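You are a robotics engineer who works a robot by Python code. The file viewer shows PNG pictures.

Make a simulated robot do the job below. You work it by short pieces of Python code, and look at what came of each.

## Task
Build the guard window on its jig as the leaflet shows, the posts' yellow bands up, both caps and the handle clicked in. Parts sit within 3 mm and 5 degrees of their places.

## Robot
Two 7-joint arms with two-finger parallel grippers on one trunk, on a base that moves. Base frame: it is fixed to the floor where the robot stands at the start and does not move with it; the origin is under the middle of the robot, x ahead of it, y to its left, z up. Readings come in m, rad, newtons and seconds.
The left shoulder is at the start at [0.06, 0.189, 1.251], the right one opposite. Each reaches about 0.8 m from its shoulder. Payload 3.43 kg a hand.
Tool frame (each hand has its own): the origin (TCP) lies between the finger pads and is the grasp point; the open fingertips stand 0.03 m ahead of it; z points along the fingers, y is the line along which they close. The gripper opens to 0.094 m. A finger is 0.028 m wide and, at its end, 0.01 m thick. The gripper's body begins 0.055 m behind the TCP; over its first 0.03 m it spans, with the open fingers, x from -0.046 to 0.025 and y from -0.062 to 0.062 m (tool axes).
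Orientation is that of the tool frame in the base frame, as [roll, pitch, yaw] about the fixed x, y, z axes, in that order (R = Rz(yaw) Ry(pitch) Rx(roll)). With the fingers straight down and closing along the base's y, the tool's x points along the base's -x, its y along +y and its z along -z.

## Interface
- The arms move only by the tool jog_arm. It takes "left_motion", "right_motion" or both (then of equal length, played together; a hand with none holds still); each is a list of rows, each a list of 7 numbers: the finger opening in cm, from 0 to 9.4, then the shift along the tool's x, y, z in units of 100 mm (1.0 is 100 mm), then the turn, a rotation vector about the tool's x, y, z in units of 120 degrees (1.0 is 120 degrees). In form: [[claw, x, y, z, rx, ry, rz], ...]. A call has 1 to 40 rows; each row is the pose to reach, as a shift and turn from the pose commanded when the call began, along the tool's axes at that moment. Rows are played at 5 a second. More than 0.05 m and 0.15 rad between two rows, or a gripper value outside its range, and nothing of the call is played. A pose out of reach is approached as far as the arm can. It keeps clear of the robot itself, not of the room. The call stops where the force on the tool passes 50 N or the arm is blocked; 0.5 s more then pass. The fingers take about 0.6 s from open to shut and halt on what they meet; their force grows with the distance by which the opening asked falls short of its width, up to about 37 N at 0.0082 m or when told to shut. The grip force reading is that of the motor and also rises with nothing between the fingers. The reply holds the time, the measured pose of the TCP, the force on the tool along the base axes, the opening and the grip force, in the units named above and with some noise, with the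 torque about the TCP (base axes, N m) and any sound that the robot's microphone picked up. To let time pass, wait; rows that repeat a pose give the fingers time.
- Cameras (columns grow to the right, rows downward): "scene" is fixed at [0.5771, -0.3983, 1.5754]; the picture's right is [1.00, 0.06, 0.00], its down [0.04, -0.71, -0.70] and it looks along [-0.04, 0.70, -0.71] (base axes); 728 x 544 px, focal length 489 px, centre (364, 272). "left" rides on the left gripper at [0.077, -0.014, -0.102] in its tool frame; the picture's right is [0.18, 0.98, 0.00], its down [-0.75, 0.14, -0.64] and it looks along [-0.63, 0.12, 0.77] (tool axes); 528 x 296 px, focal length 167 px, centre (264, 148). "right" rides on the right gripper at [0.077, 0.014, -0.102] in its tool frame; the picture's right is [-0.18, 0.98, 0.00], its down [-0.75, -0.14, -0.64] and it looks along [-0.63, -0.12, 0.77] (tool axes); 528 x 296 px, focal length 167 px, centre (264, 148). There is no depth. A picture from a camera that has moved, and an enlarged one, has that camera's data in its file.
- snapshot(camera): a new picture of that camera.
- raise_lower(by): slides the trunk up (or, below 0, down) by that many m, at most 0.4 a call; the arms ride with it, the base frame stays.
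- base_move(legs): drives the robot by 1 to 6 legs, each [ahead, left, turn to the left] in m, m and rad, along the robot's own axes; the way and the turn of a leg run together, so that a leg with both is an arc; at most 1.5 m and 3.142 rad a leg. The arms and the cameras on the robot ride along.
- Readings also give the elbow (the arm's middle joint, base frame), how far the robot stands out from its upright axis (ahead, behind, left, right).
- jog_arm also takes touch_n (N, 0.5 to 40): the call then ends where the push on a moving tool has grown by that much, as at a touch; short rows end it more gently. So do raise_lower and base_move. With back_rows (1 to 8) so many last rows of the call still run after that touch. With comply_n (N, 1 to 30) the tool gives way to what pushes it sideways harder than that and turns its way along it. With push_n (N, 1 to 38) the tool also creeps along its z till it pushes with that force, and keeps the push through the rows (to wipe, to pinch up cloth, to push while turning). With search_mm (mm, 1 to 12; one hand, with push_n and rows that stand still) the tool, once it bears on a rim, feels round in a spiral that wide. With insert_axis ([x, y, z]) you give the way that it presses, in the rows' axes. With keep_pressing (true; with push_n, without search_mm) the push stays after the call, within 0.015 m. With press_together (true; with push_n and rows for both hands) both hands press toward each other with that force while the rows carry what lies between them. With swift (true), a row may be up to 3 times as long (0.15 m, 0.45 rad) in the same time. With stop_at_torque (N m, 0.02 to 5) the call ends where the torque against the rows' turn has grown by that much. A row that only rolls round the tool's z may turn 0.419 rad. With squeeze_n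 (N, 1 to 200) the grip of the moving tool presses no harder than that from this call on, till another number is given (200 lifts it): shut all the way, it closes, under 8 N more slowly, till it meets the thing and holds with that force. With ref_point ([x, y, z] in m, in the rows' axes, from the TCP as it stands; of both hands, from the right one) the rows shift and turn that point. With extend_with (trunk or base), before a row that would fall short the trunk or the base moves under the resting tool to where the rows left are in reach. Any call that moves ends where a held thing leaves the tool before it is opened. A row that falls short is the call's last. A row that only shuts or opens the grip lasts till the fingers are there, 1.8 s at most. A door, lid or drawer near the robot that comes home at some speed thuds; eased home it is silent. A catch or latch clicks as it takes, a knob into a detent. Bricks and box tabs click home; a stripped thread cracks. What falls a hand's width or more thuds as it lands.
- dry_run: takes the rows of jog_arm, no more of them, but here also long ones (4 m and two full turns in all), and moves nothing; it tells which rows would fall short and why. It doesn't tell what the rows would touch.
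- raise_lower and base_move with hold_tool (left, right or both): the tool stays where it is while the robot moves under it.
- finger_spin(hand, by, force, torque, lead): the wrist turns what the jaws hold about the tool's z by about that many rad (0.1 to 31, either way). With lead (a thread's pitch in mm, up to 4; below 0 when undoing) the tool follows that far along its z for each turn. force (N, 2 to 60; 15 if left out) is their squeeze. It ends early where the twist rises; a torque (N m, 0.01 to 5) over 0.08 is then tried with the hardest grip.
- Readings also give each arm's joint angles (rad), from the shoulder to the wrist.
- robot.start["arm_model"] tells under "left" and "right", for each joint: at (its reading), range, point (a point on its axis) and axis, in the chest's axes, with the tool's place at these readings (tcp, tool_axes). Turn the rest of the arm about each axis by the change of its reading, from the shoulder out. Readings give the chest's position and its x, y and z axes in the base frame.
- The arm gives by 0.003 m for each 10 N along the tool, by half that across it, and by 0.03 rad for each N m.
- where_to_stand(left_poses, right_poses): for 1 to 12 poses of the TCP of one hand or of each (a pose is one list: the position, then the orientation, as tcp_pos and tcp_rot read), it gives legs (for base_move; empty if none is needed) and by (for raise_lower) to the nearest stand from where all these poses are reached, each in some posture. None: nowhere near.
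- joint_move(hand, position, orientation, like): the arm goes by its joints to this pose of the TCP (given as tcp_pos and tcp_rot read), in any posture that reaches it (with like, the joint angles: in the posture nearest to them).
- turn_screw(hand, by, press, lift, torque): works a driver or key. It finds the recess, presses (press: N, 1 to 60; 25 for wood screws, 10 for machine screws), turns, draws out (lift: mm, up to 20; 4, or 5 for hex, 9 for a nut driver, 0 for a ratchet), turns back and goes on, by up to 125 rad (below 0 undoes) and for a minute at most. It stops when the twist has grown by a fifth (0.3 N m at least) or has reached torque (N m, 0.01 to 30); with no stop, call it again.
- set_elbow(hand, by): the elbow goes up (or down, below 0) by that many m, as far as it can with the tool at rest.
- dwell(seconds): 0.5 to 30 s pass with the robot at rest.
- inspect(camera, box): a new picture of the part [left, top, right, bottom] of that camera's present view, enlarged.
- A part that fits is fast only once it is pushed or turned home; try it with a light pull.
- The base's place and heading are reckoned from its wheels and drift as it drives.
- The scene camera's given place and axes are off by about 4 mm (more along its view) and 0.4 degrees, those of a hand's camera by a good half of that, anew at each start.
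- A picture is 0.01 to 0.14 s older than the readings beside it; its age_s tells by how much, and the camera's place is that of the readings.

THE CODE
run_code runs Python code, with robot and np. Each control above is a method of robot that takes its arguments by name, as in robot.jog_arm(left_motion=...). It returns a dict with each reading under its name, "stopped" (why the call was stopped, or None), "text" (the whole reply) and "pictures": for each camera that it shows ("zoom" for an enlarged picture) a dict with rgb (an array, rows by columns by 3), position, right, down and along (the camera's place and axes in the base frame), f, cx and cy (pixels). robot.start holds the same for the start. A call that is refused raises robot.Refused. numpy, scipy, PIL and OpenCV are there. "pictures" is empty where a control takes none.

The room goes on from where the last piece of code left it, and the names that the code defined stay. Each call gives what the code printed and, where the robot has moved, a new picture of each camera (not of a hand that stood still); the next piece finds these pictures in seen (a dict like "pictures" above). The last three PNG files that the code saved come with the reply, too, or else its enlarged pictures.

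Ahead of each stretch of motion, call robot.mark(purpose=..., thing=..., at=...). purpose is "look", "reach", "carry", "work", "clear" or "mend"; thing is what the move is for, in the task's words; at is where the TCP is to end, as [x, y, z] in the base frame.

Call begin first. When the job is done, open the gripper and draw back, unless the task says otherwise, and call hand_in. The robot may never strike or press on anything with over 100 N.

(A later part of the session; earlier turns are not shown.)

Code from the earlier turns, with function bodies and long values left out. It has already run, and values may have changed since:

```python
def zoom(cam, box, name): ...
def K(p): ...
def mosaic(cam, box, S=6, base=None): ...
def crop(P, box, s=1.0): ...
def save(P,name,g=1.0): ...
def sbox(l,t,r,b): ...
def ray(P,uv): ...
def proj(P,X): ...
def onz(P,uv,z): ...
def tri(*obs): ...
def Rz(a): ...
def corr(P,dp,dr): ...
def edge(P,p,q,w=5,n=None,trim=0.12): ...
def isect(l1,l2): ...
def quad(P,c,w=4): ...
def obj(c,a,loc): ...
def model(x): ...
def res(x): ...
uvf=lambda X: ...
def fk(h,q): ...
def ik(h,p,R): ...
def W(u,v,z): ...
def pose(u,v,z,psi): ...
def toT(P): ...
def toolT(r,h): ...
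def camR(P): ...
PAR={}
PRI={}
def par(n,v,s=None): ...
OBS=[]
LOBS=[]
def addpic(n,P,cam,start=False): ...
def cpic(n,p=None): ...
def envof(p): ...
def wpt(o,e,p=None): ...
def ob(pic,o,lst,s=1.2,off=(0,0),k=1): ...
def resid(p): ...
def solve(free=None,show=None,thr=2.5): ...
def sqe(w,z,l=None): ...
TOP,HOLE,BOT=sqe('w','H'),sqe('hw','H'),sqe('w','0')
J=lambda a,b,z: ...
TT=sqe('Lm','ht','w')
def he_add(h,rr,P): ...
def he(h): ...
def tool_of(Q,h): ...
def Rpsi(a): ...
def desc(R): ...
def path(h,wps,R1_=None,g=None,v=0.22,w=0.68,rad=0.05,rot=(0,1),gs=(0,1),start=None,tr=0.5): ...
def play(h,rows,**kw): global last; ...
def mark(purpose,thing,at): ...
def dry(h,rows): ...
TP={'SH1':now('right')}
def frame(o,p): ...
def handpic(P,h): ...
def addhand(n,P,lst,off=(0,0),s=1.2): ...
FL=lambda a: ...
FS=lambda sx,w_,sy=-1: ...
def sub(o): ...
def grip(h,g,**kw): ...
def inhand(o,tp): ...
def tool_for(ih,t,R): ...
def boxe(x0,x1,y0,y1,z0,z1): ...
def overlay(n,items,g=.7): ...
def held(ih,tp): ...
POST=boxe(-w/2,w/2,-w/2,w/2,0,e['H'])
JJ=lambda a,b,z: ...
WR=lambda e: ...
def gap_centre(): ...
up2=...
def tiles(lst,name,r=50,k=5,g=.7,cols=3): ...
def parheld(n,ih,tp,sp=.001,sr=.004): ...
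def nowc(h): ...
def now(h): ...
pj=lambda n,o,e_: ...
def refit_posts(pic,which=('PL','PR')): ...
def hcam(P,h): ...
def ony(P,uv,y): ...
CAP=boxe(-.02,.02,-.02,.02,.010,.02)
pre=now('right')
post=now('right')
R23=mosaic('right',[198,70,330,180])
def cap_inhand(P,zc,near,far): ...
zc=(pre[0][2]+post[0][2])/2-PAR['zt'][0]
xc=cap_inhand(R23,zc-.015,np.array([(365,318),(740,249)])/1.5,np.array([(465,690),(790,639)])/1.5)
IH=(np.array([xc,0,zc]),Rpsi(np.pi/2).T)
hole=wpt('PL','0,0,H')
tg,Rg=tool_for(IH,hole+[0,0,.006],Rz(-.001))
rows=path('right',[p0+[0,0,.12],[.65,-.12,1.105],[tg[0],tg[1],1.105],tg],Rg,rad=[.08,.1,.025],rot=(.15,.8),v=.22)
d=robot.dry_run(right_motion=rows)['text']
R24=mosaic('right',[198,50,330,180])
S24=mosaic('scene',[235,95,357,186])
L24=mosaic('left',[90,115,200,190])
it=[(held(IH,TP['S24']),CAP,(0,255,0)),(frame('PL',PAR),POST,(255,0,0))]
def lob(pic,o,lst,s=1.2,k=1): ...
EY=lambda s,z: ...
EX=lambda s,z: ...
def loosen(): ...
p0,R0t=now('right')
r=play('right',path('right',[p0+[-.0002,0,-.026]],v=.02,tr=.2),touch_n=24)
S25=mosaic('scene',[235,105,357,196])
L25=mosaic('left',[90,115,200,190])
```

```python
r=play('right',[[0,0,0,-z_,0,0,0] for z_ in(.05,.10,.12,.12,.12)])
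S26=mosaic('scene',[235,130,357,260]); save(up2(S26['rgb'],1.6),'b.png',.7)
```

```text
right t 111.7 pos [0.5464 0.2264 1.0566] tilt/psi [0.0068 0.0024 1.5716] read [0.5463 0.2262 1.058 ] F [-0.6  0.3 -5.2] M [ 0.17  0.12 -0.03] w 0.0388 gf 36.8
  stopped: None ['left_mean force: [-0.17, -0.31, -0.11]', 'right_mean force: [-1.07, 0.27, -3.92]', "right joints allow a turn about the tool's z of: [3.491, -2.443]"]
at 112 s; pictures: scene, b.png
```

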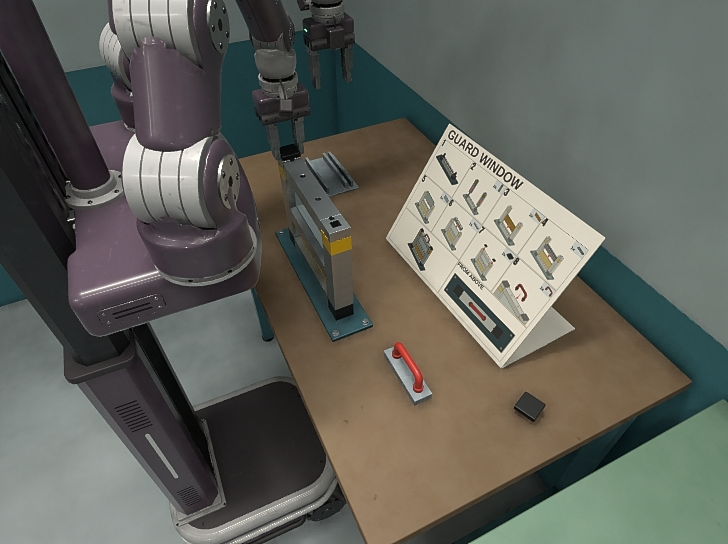

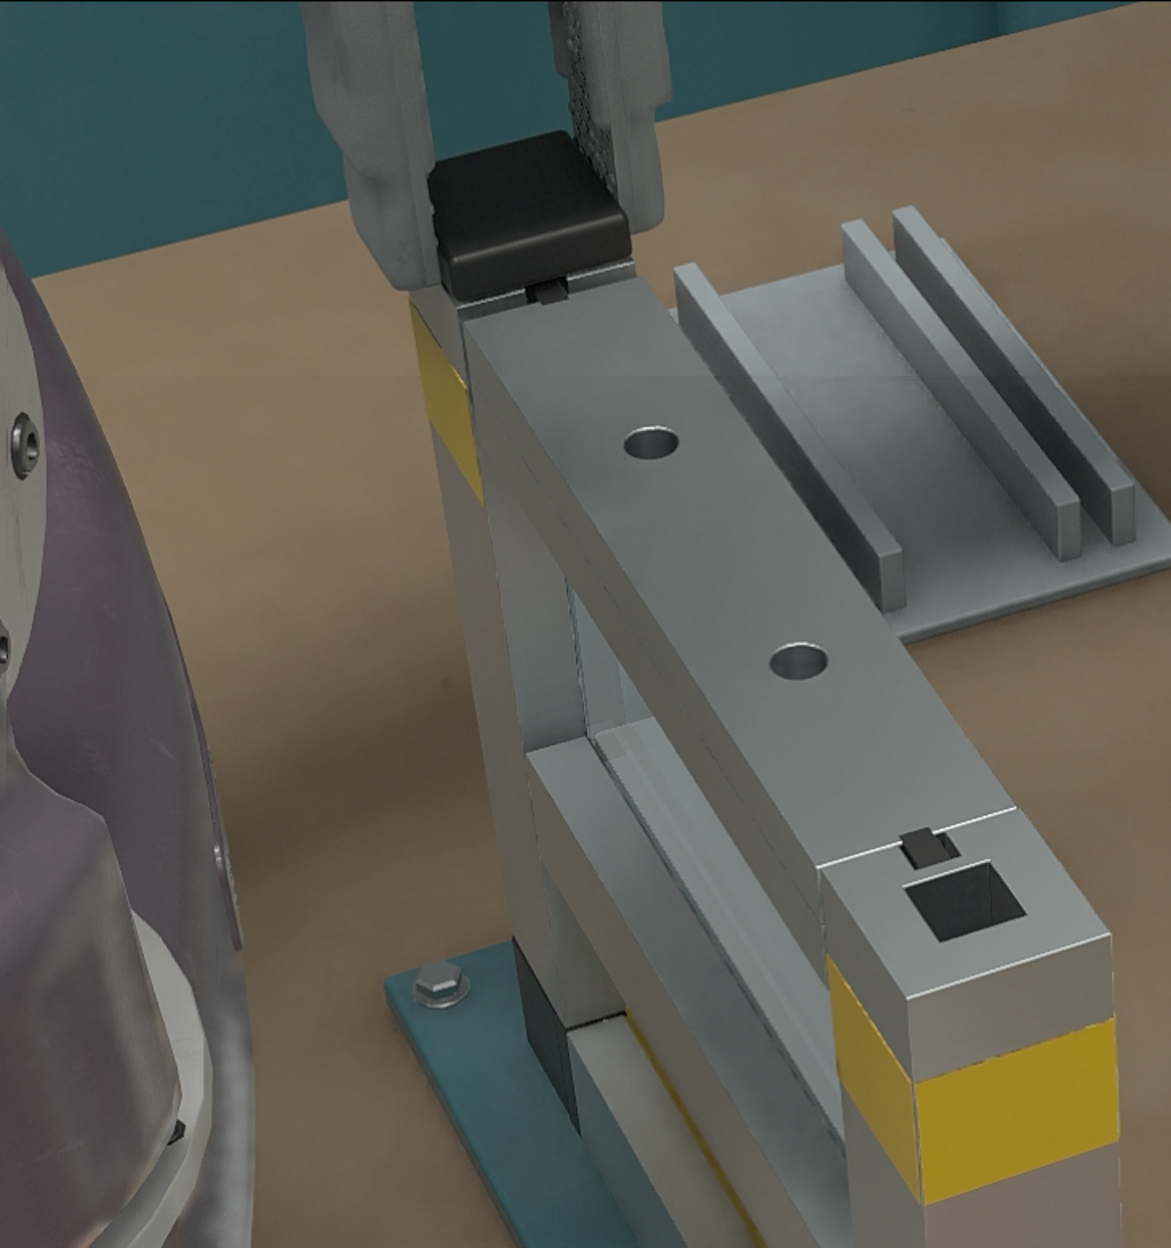

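```python
p0=now('right')[0]; up=p0+[0,0,.03]
mark('clear','first cap',up)
play('right',[[0,0,0,.025,0,0,0],[5.8,0,0,.025,0,0,0],[5.8,0,0,-.08,0,0,0],[5.8,0,0,-.22,0,0,0],[5.8,0,0,-.3,0,0,0]])
c=PAR['cap2']; tg=wpt('cap2','0,0,ch+.030+.012')
rows=path('right',[[.66,-.14,1.09],tg+[0,0,.11],tg],Rpsi(c[2]+np.pi/2),rad=[.12,.06],rot=(.1,.8))
d=robot.dry_run(right_motion=rows)['text']; print(d,len(rows)); assert d.startswith('every row')
mark('reach','second cap',tg-[0,0,.02]); play('right',rows); print(tg)
R27=mosaic('right',[198,70,330,180]); addpic('R27',R27,'right'); save(up2(overlay('R27',[(frame('cap2',PAR),CAP,(0,255,0))],.6),1.5),'a.png')
```

```text
right t 114.1 pos [0.5451 0.2248 1.0861] tilt/psi [-0.0015 -0.0043  1.5704] read [0.5447 0.2259 1.0878] F [1.2 0.3 0.3] M [0.02 0.01 0.  ] w 0.0579 gf 0.1
  stopped: None ["right joints allow a turn about the tool's z of: [3.491, -2.443]"]
every row is in reach 20
right t 119.1 pos [ 0.7528 -0.3623  0.8388] tilt/psi [0.0029 0.0054 1.9493] read [ 0.7522 -0.3618  0.8402] F [0.2 0.6 0.6] M [-0.01 -0.02 -0.02] w 0.0579 gf 0.1
  stopped: None ["right joints allow a turn about the tool's z of: [5.411, -0.524]"]
[ 0.752  -0.3601  0.8426]
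at 119 s; pictures: scene, right, a.png
```

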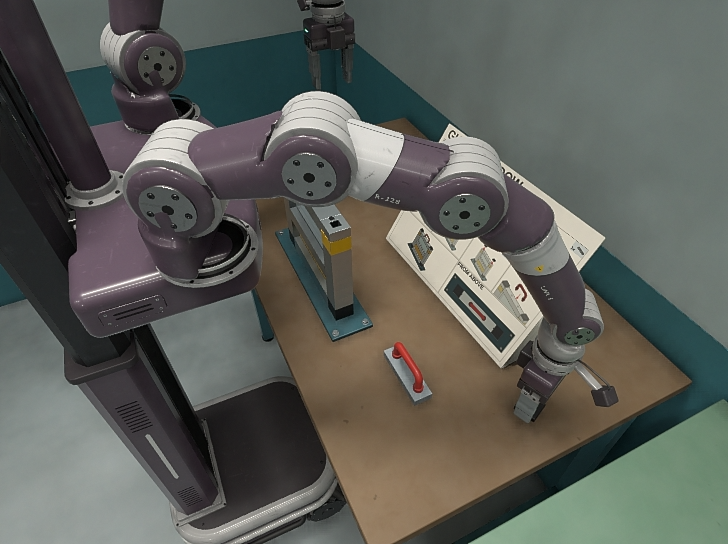

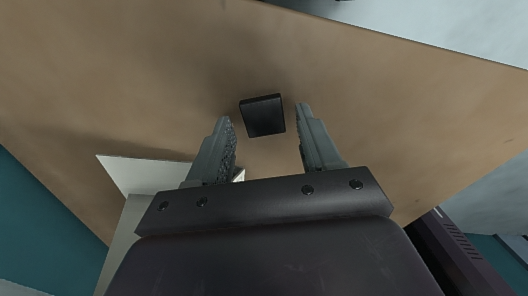

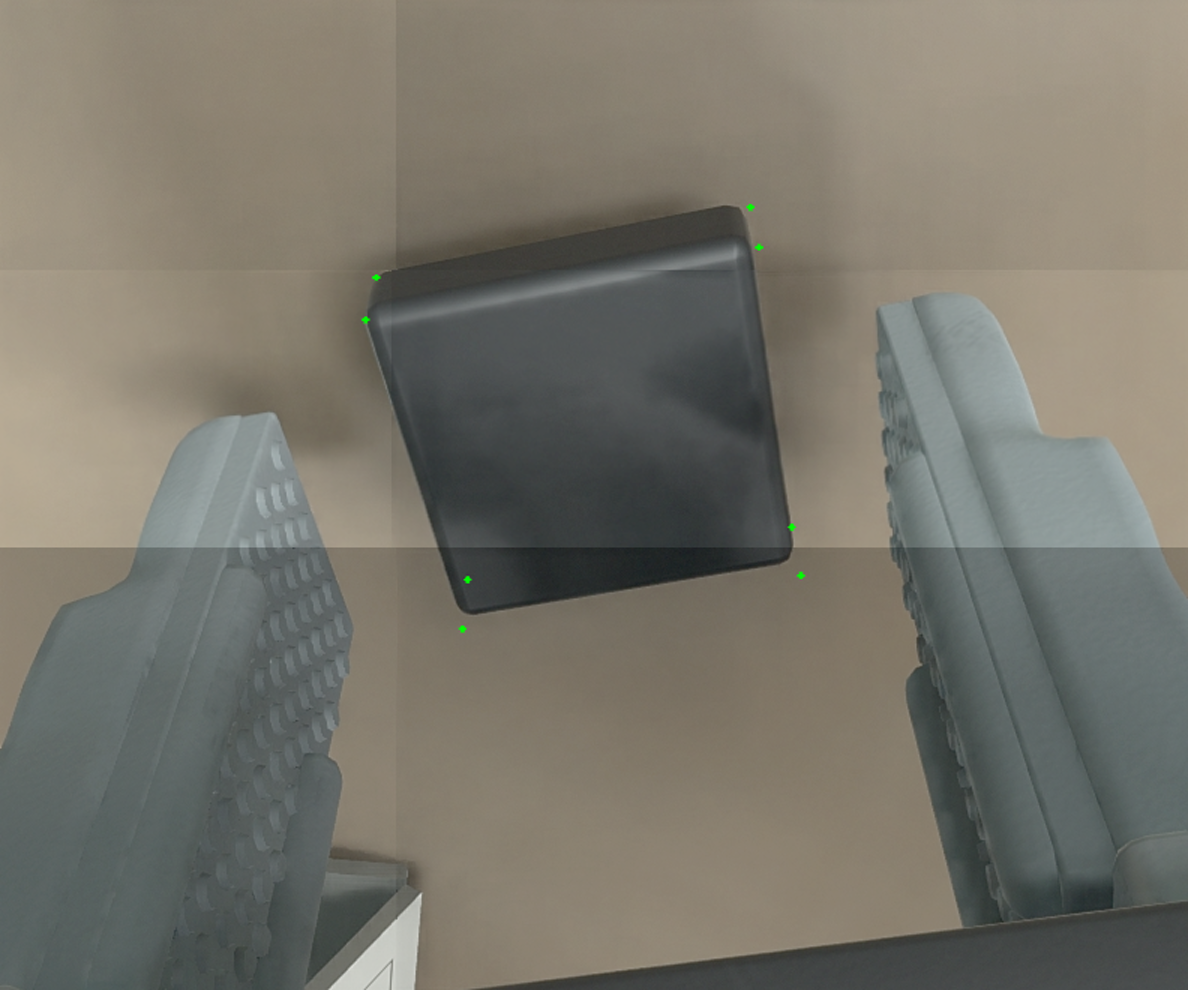

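```python
c=PAR['cap2']; tg=np.array([c[0],c[1]-.0007,.8218])
play('right',path('right',[tg],Rpsi(c[2]+np.pi/2),v=.08,tr=.3)); pre=now('right')
assert abs(pre[0][2]-tg[2])<.0018
r=grip('right',0); post=now('right')
R28=mosaic('right',[198,70,330,180]); addpic('R28',R28,'right')
save(up2(R28['rgb'],1.5),'a.png',.6)
```

```text
right t 120.0 pos [ 0.7507 -0.3592  0.8235] tilt/psi [-0.0013 -0.0017  1.9493] read [ 0.7521 -0.3592  0.8239] F [0.2 0.2 0.4] M [0.01 0.   0.03] w 0.0579 gf 0.0
  stopped: None ["right joints allow a turn about the tool's z of: [5.411, -0.524]"]
Traceback (most recent call last):
  File "code59", line 4, in <module>
    assert abs(pre[0][2]-tg[2])<.0018
           ^^^^^^^^^^^^^^^^^^^^^^^^^^
AssertionError
at 120 s; pictures: scene, right
```

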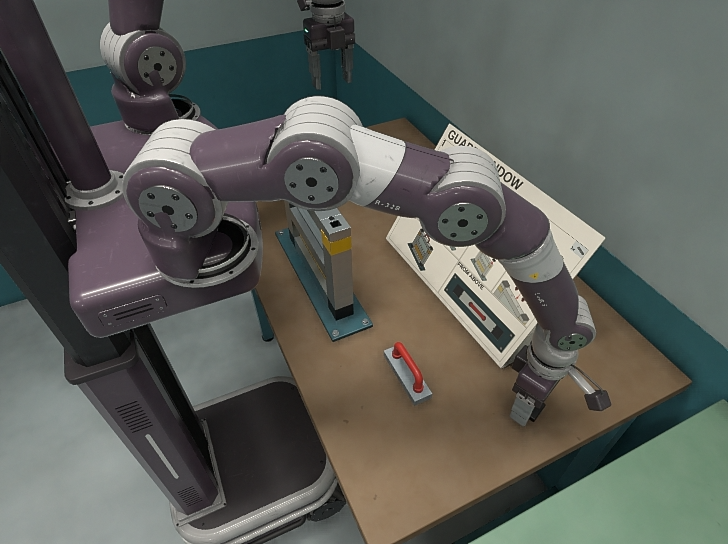

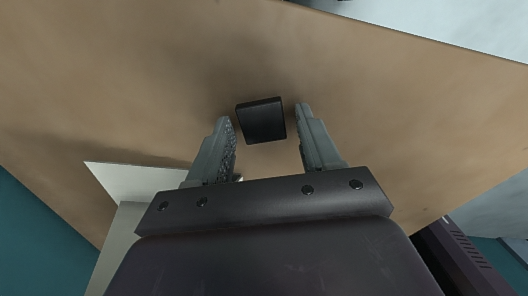

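```python
r=play('right',[[5.0,0,0,.018,0,0,0],[0,0,0,.018,0,0,0]]); post=now('right')
R28=mosaic('right',[198,70,330,180]); addpic('R28',R28,'right')
save(up2(R28['rgb'],1.5),'a.png',.6)
```

```text
right t 121.2 pos [ 0.7496 -0.3595  0.8228] tilt/psi [-0.0002  0.0006  1.9485] read [ 0.7508 -0.3584  0.823 ] F [-0.8  0.2  2.5] M [-0.03  0.03  0.  ] w 0.0389 gf 36.7
  stopped: None ["right joints allow a turn about the tool's z of: [5.411, -0.524]"]
at 121 s; pictures: scene, right, a.png
```

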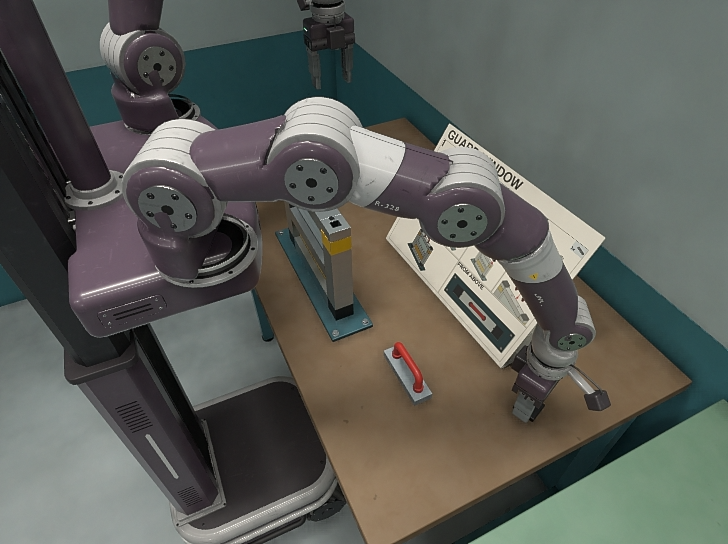

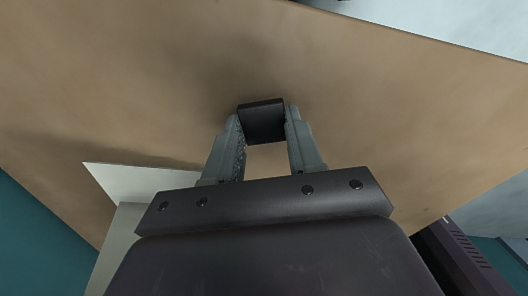

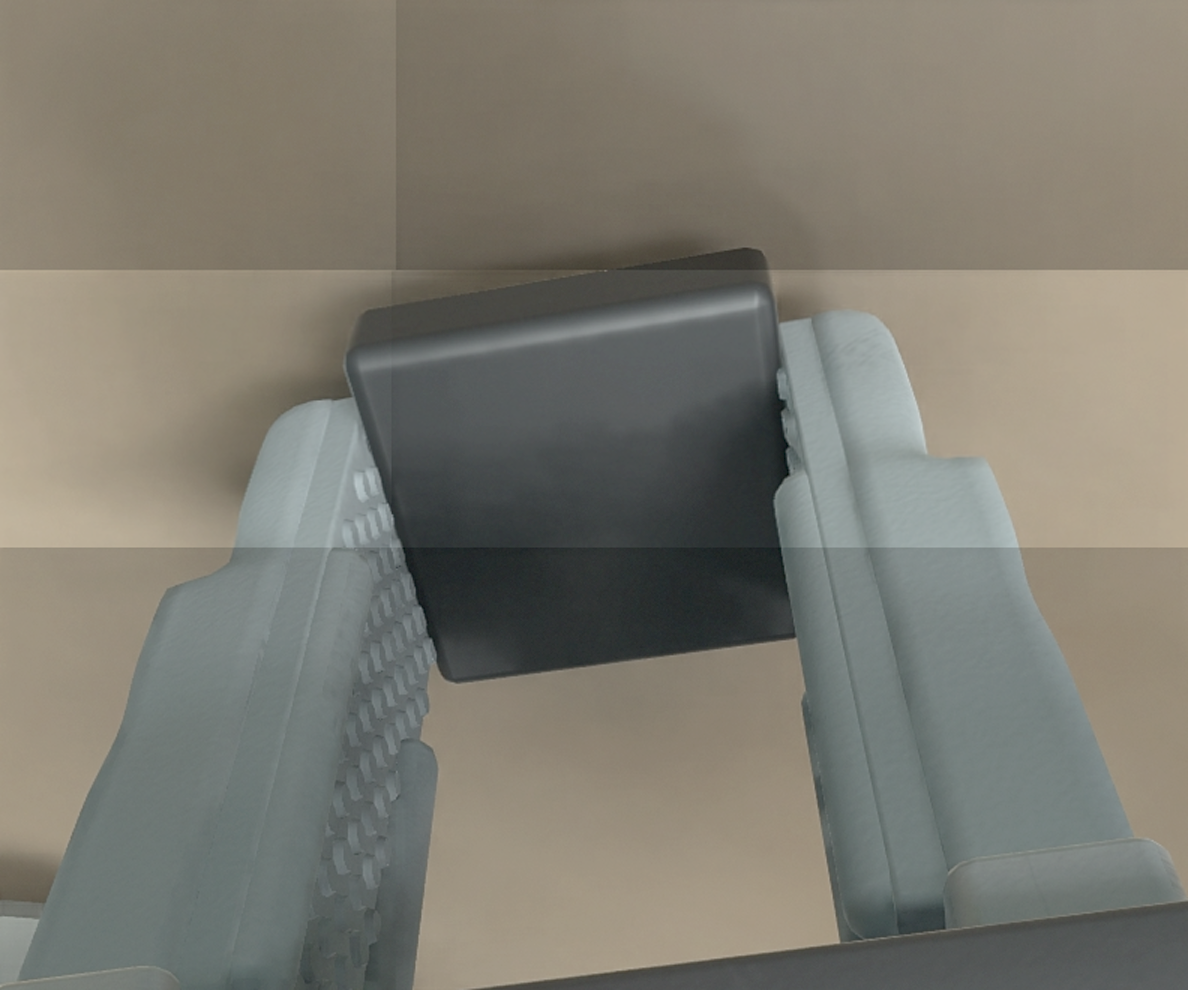

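```python
IH=(np.array([.0016,0,.042]),Rpsi(np.pi/2).T)
hole=wpt('PR','0,0,H'); tg,Rg=tool_for(IH,hole+[0,0,.006],Rz(0)); print(hole,tg)
p0=post[0]
rows=path('right',[p0+[0,0,.10],[.61,-.14,1.105],[tg[0],tg[1],1.105],tg],Rg,rad=[.07,.1,.025],rot=(.15,.8),v=.22)
d=robot.dry_run(right_motion=rows)['text']; print(d,len(rows)); assert d.startswith('every row')
mark('carry','second cap',tg-[0,0,.016]); play('right',rows)
R29=mosaic('right',[198,20,330,180]); addpic('R29',R29,'right'); S29=mosaic('scene',[265,135,387,245]); addpic('S29',S29,'scene'); TP['S29']=now('right')
it=[(held(IH,TP['S29']),CAP,(0,255,0)),(frame('PR',PAR),POST,(255,0,0))]; print(held(IH,TP['S29'])[0])
save(up2(overlay('R29',it,.6),1.5),'a.png'); save(up2(overlay('S29',it),2),'b.png')
```

```text
[ 0.5464 -0.0152  1.0242] [ 0.5464 -0.0136  1.0722]
every row is in reach 16
right t 125.5 pos [ 0.5457 -0.0143  1.0704] tilt/psi [-0.0001 -0.0042  1.5772] read [ 0.5462 -0.0151  1.0708] F [ 0.1 -0.   0. ] M [-0.03 -0.01 -0.05] w 0.039 gf 37.1
  stopped: None ["right joints allow a turn about the tool's z of: [4.014, -1.745]"]
[ 0.5461 -0.0163  1.0286]
at 126 s; pictures: scene, right, a.png, b.png
```

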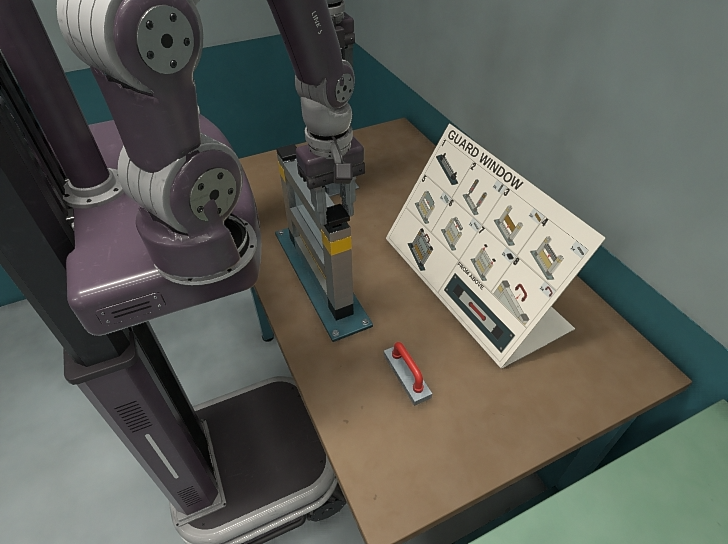

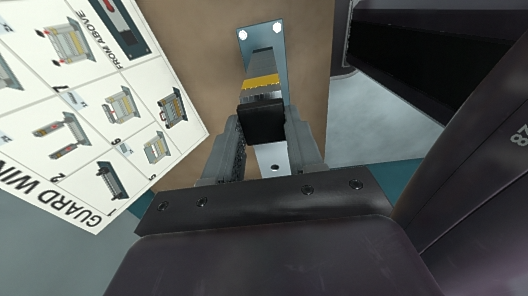

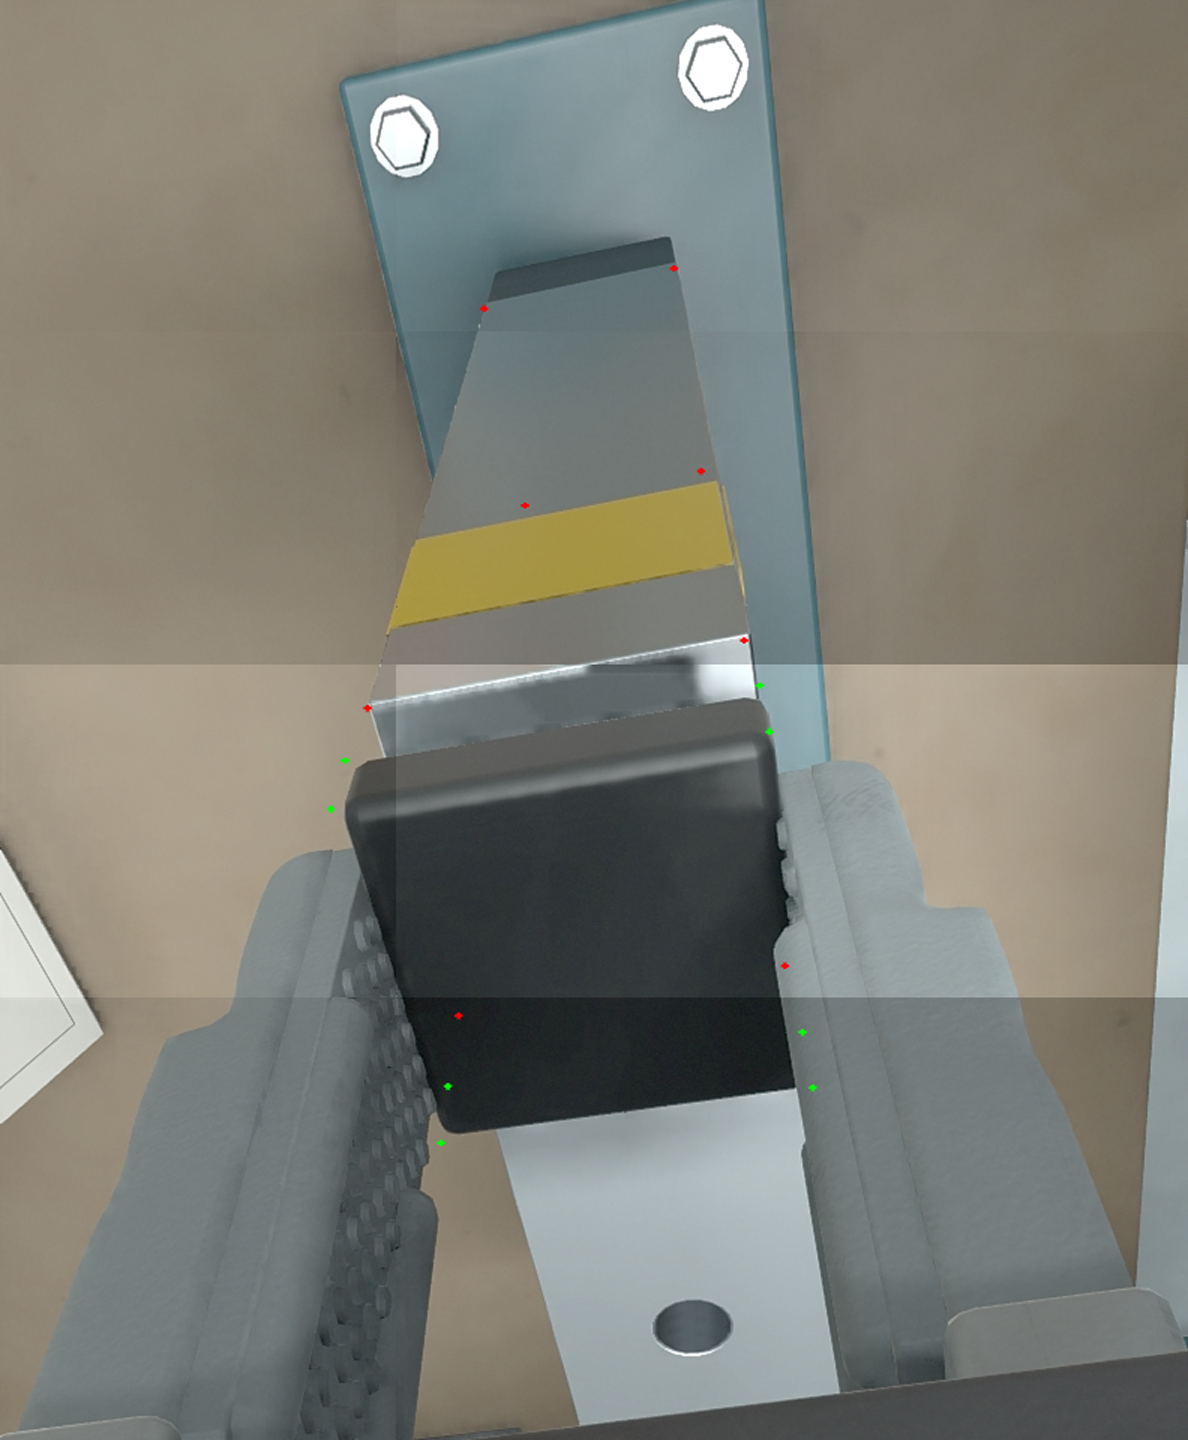

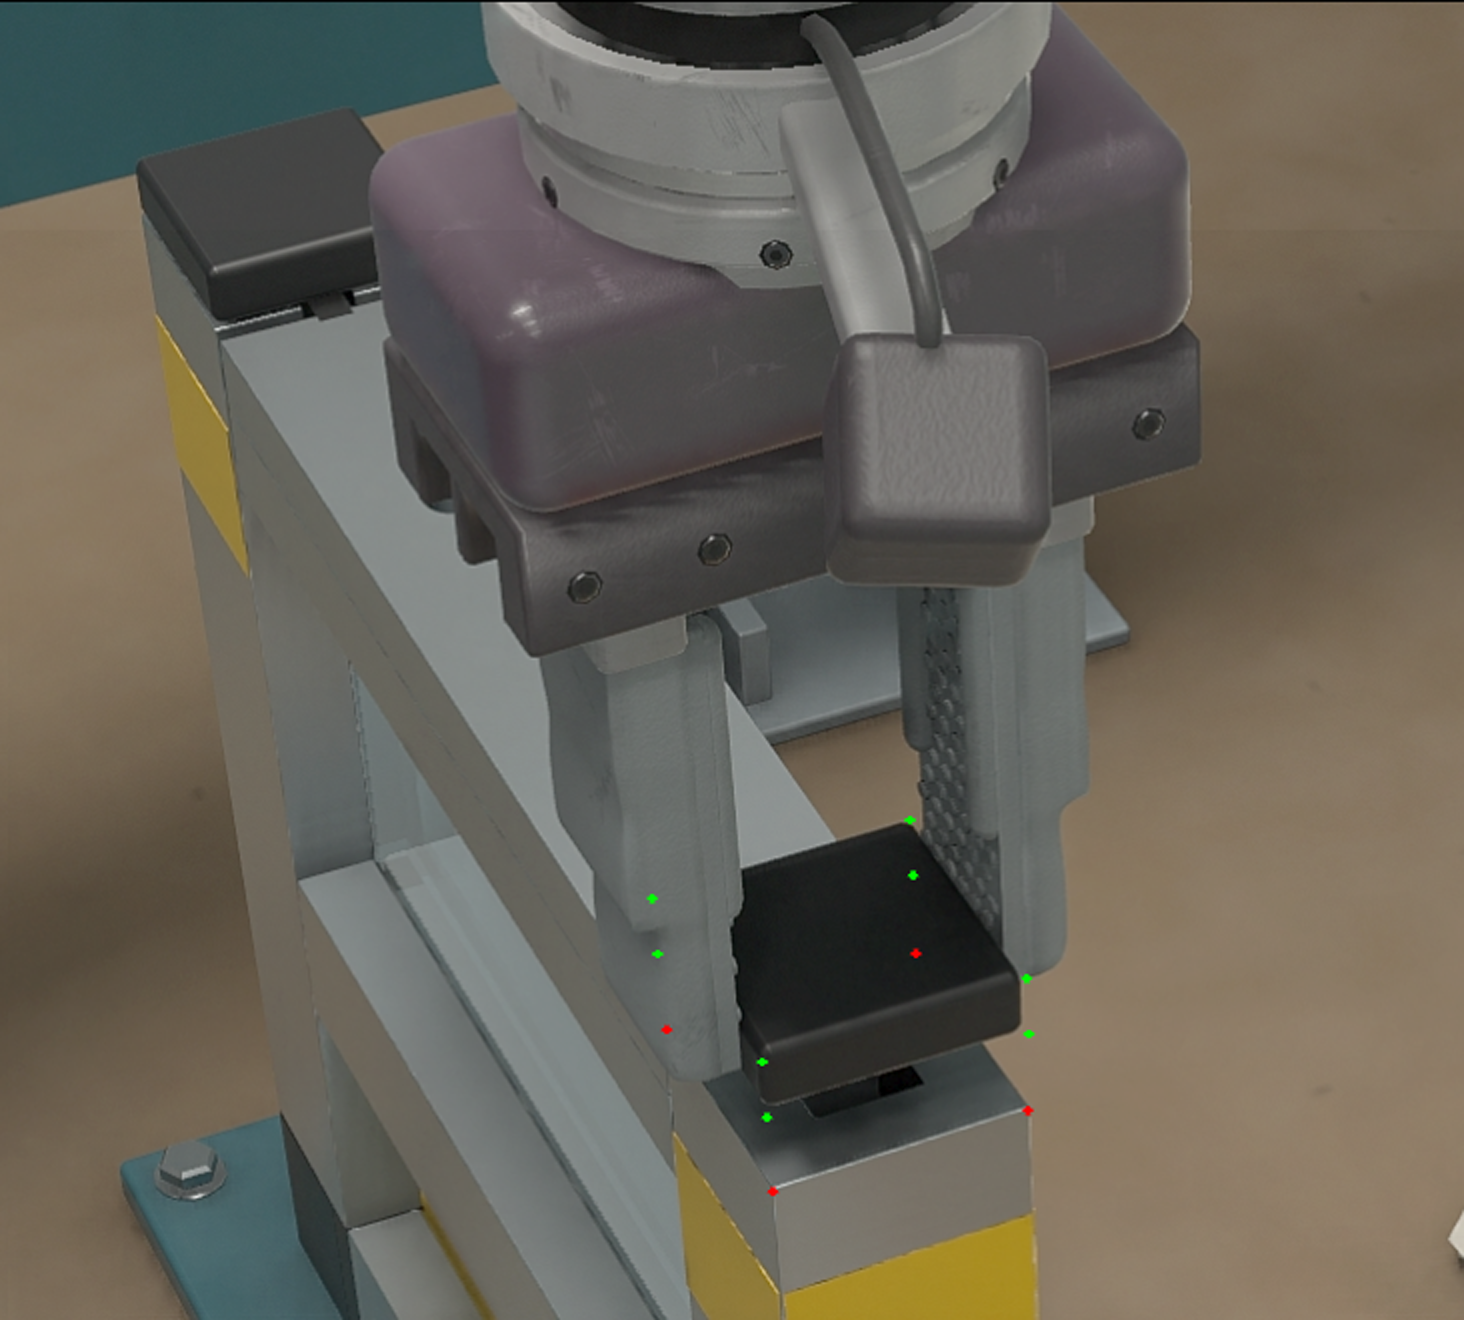

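```python
parheld('k2',IH,TP['S29'],sp=.001,sr=.015)
lob('R29','k2',[(EY(-1,'c0'),(370,760),(745,698)),(EY(1,'c1'),(458,1133),(793,1088))],k=1.5); lob('R29','k2',[(EX(1,'c1'),(347,825),(438,1115))],s=3,k=1.5)
lob('S29','k2',[(EY(-1,'c0'),(778,1105),(1012,1033)),(EY(1,'c1'),(745,869),(903,824)),(EX(1,'c1'),(922,835),(1013,963))],k=2)
ob('R29','PR',[(TOP[0],(748,634)),(TOP[1],(370,706)),(BOT[0],(676,263)),(BOT[1],(486,303))],1.5,k=1.5); ob('R29','tr',[('hd/2,0,ht',(693,1328))],1.5,k=1.5)
ob('R29','jig',[('-bx,-by,bz',(713,68)),('bx,-by,bz',(403,137))],1.5,k=1.5); loosen()
solve(free=['k2','n_R29'],thr=3.5); dlt=wpt('PR','0,0,H')-wpt('k2','0,0,0'); print(dlt)
assert np.abs(dlt[:2]).max()<.003
p0,R0t=now('right'); mark('work','second cap',p0+dlt-[0,0,.010])
r=play('right',path('right',[p0+[dlt[0],dlt[1],-.002],p0+dlt-[0,0,.0193]],Rz(-PAR['k2'][5]*.7)@R0t,v=.018,tr=.2,rad=.001,rot=(0,.2)),touch_n=24); print(p0,now('right')[0]-p0)
S30=mosaic('scene',[275,160,397,251]); save(up2(S30['rgb'],2),'b.png',.7)
```

```text
rms 0.6 n 396
k2 [ 0.5464 -0.0158  1.0288  0.0064  0.0021 -0.0056] +- [0.0003 0.0004 0.0004 0.0091 0.0103 0.0068]
[ 0.      0.0006 -0.0046]
right t 127.7 pos [ 0.5455 -0.0133  1.0562] tilt/psi [-0.0028 -0.0064  1.5783] read [ 0.5459 -0.0133  1.0572] F [-0.7 -0.5  2.9] M [-0.08 -0.07  0.02] w 0.039 gf 37.0
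  stopped: stopped in row 8 (right hand): the force on the tool changed by as much as was asked; the commanded pose now lies on the row's line, as far along as the tool got ["right joints allow a turn about the tool's z of: [4.014, -1.92]", 'heard: snap', "stopped in row 8 (right hand): the force on the tool changed by as much as was asked; the commanded pose now lies on the row's line, as far along as the tool got"]
[ 0.5459 -0.0147  1.0706] [-0.0002  0.0014 -0.0139]
at 128 s; pictures: scene, right, b.png
```

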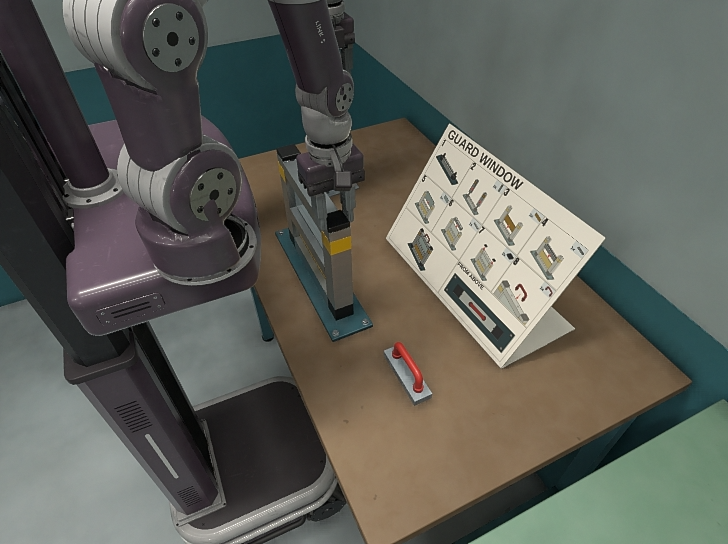

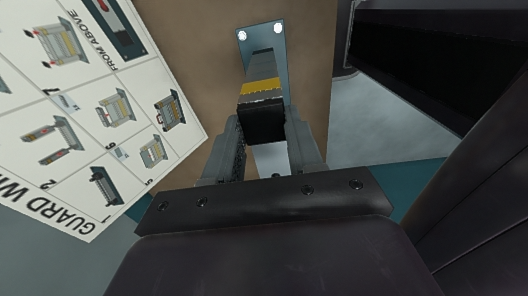

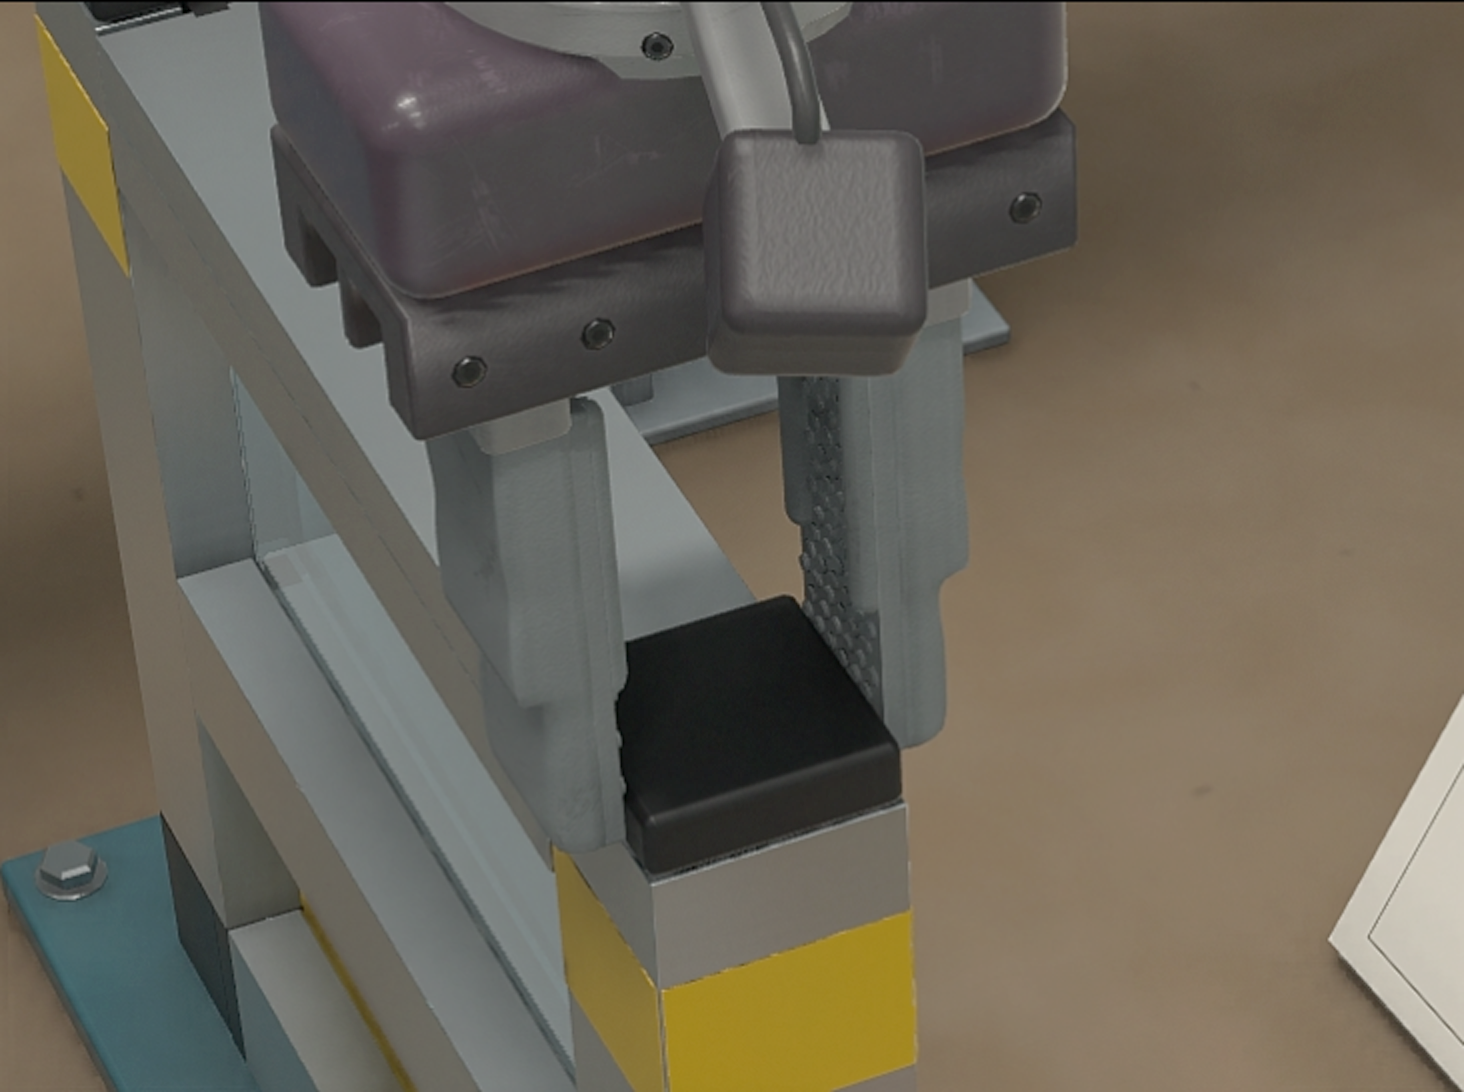

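```python
r=play('right',[[0,0,0,-z_,0,0,0] for z_ in(.02,.035,.035,.035)])
S31=mosaic('scene',[290,190,412,335]); save(up2(S31['rgb'],1.5),'b.png',.7)
# handle model: collars and bar
def circ(c,rad,ax='z',n=12):
    o=[]
    for a in np.linspace(0,2*np.pi,n,endpoint=False):
        q=np.array(c)+rad*(np.array([np.cos(a),np.sin(a),0]) if ax=='z' else np.array([np.cos(a),0,np.sin(a)])); o.append((q,q))
    return o
def handle(zb_): return sum([circ([0,s*.04,z_],.0095) for s in(1,-1) for z_ in(.015,.023)],[])+sum([circ([0,y_,zb_],.007,'y') for y_ in(-.025,0,.025)],[])
it=[(frame('stand',PAR),handle(.053),(0,255,0))]
save(up2(overlay('S21',it)[:480,:400],3),'a.png'); save(up2(overlay('R1',it)[300:520,1050:1420],4),'c.png')
```

```text
right t 128.7 pos [ 0.5459 -0.0134  1.0571] tilt/psi [-0.0036 -0.0074  1.5776] read [ 0.5464 -0.0123  1.059 ] F [ 0.7 -0.2 -4.6] M [-0.05 -0.1   0.03] w 0.039 gf 36.9
  stopped: None ['left_mean force: [0.37, 0.07, -0.15]', 'right_mean force: [0.38, -0.51, -4.29]', "right joints allow a turn about the tool's z of: [4.014, -1.745]"]
at 129 s; pictures: scene, b.png, a.png, c.png
```

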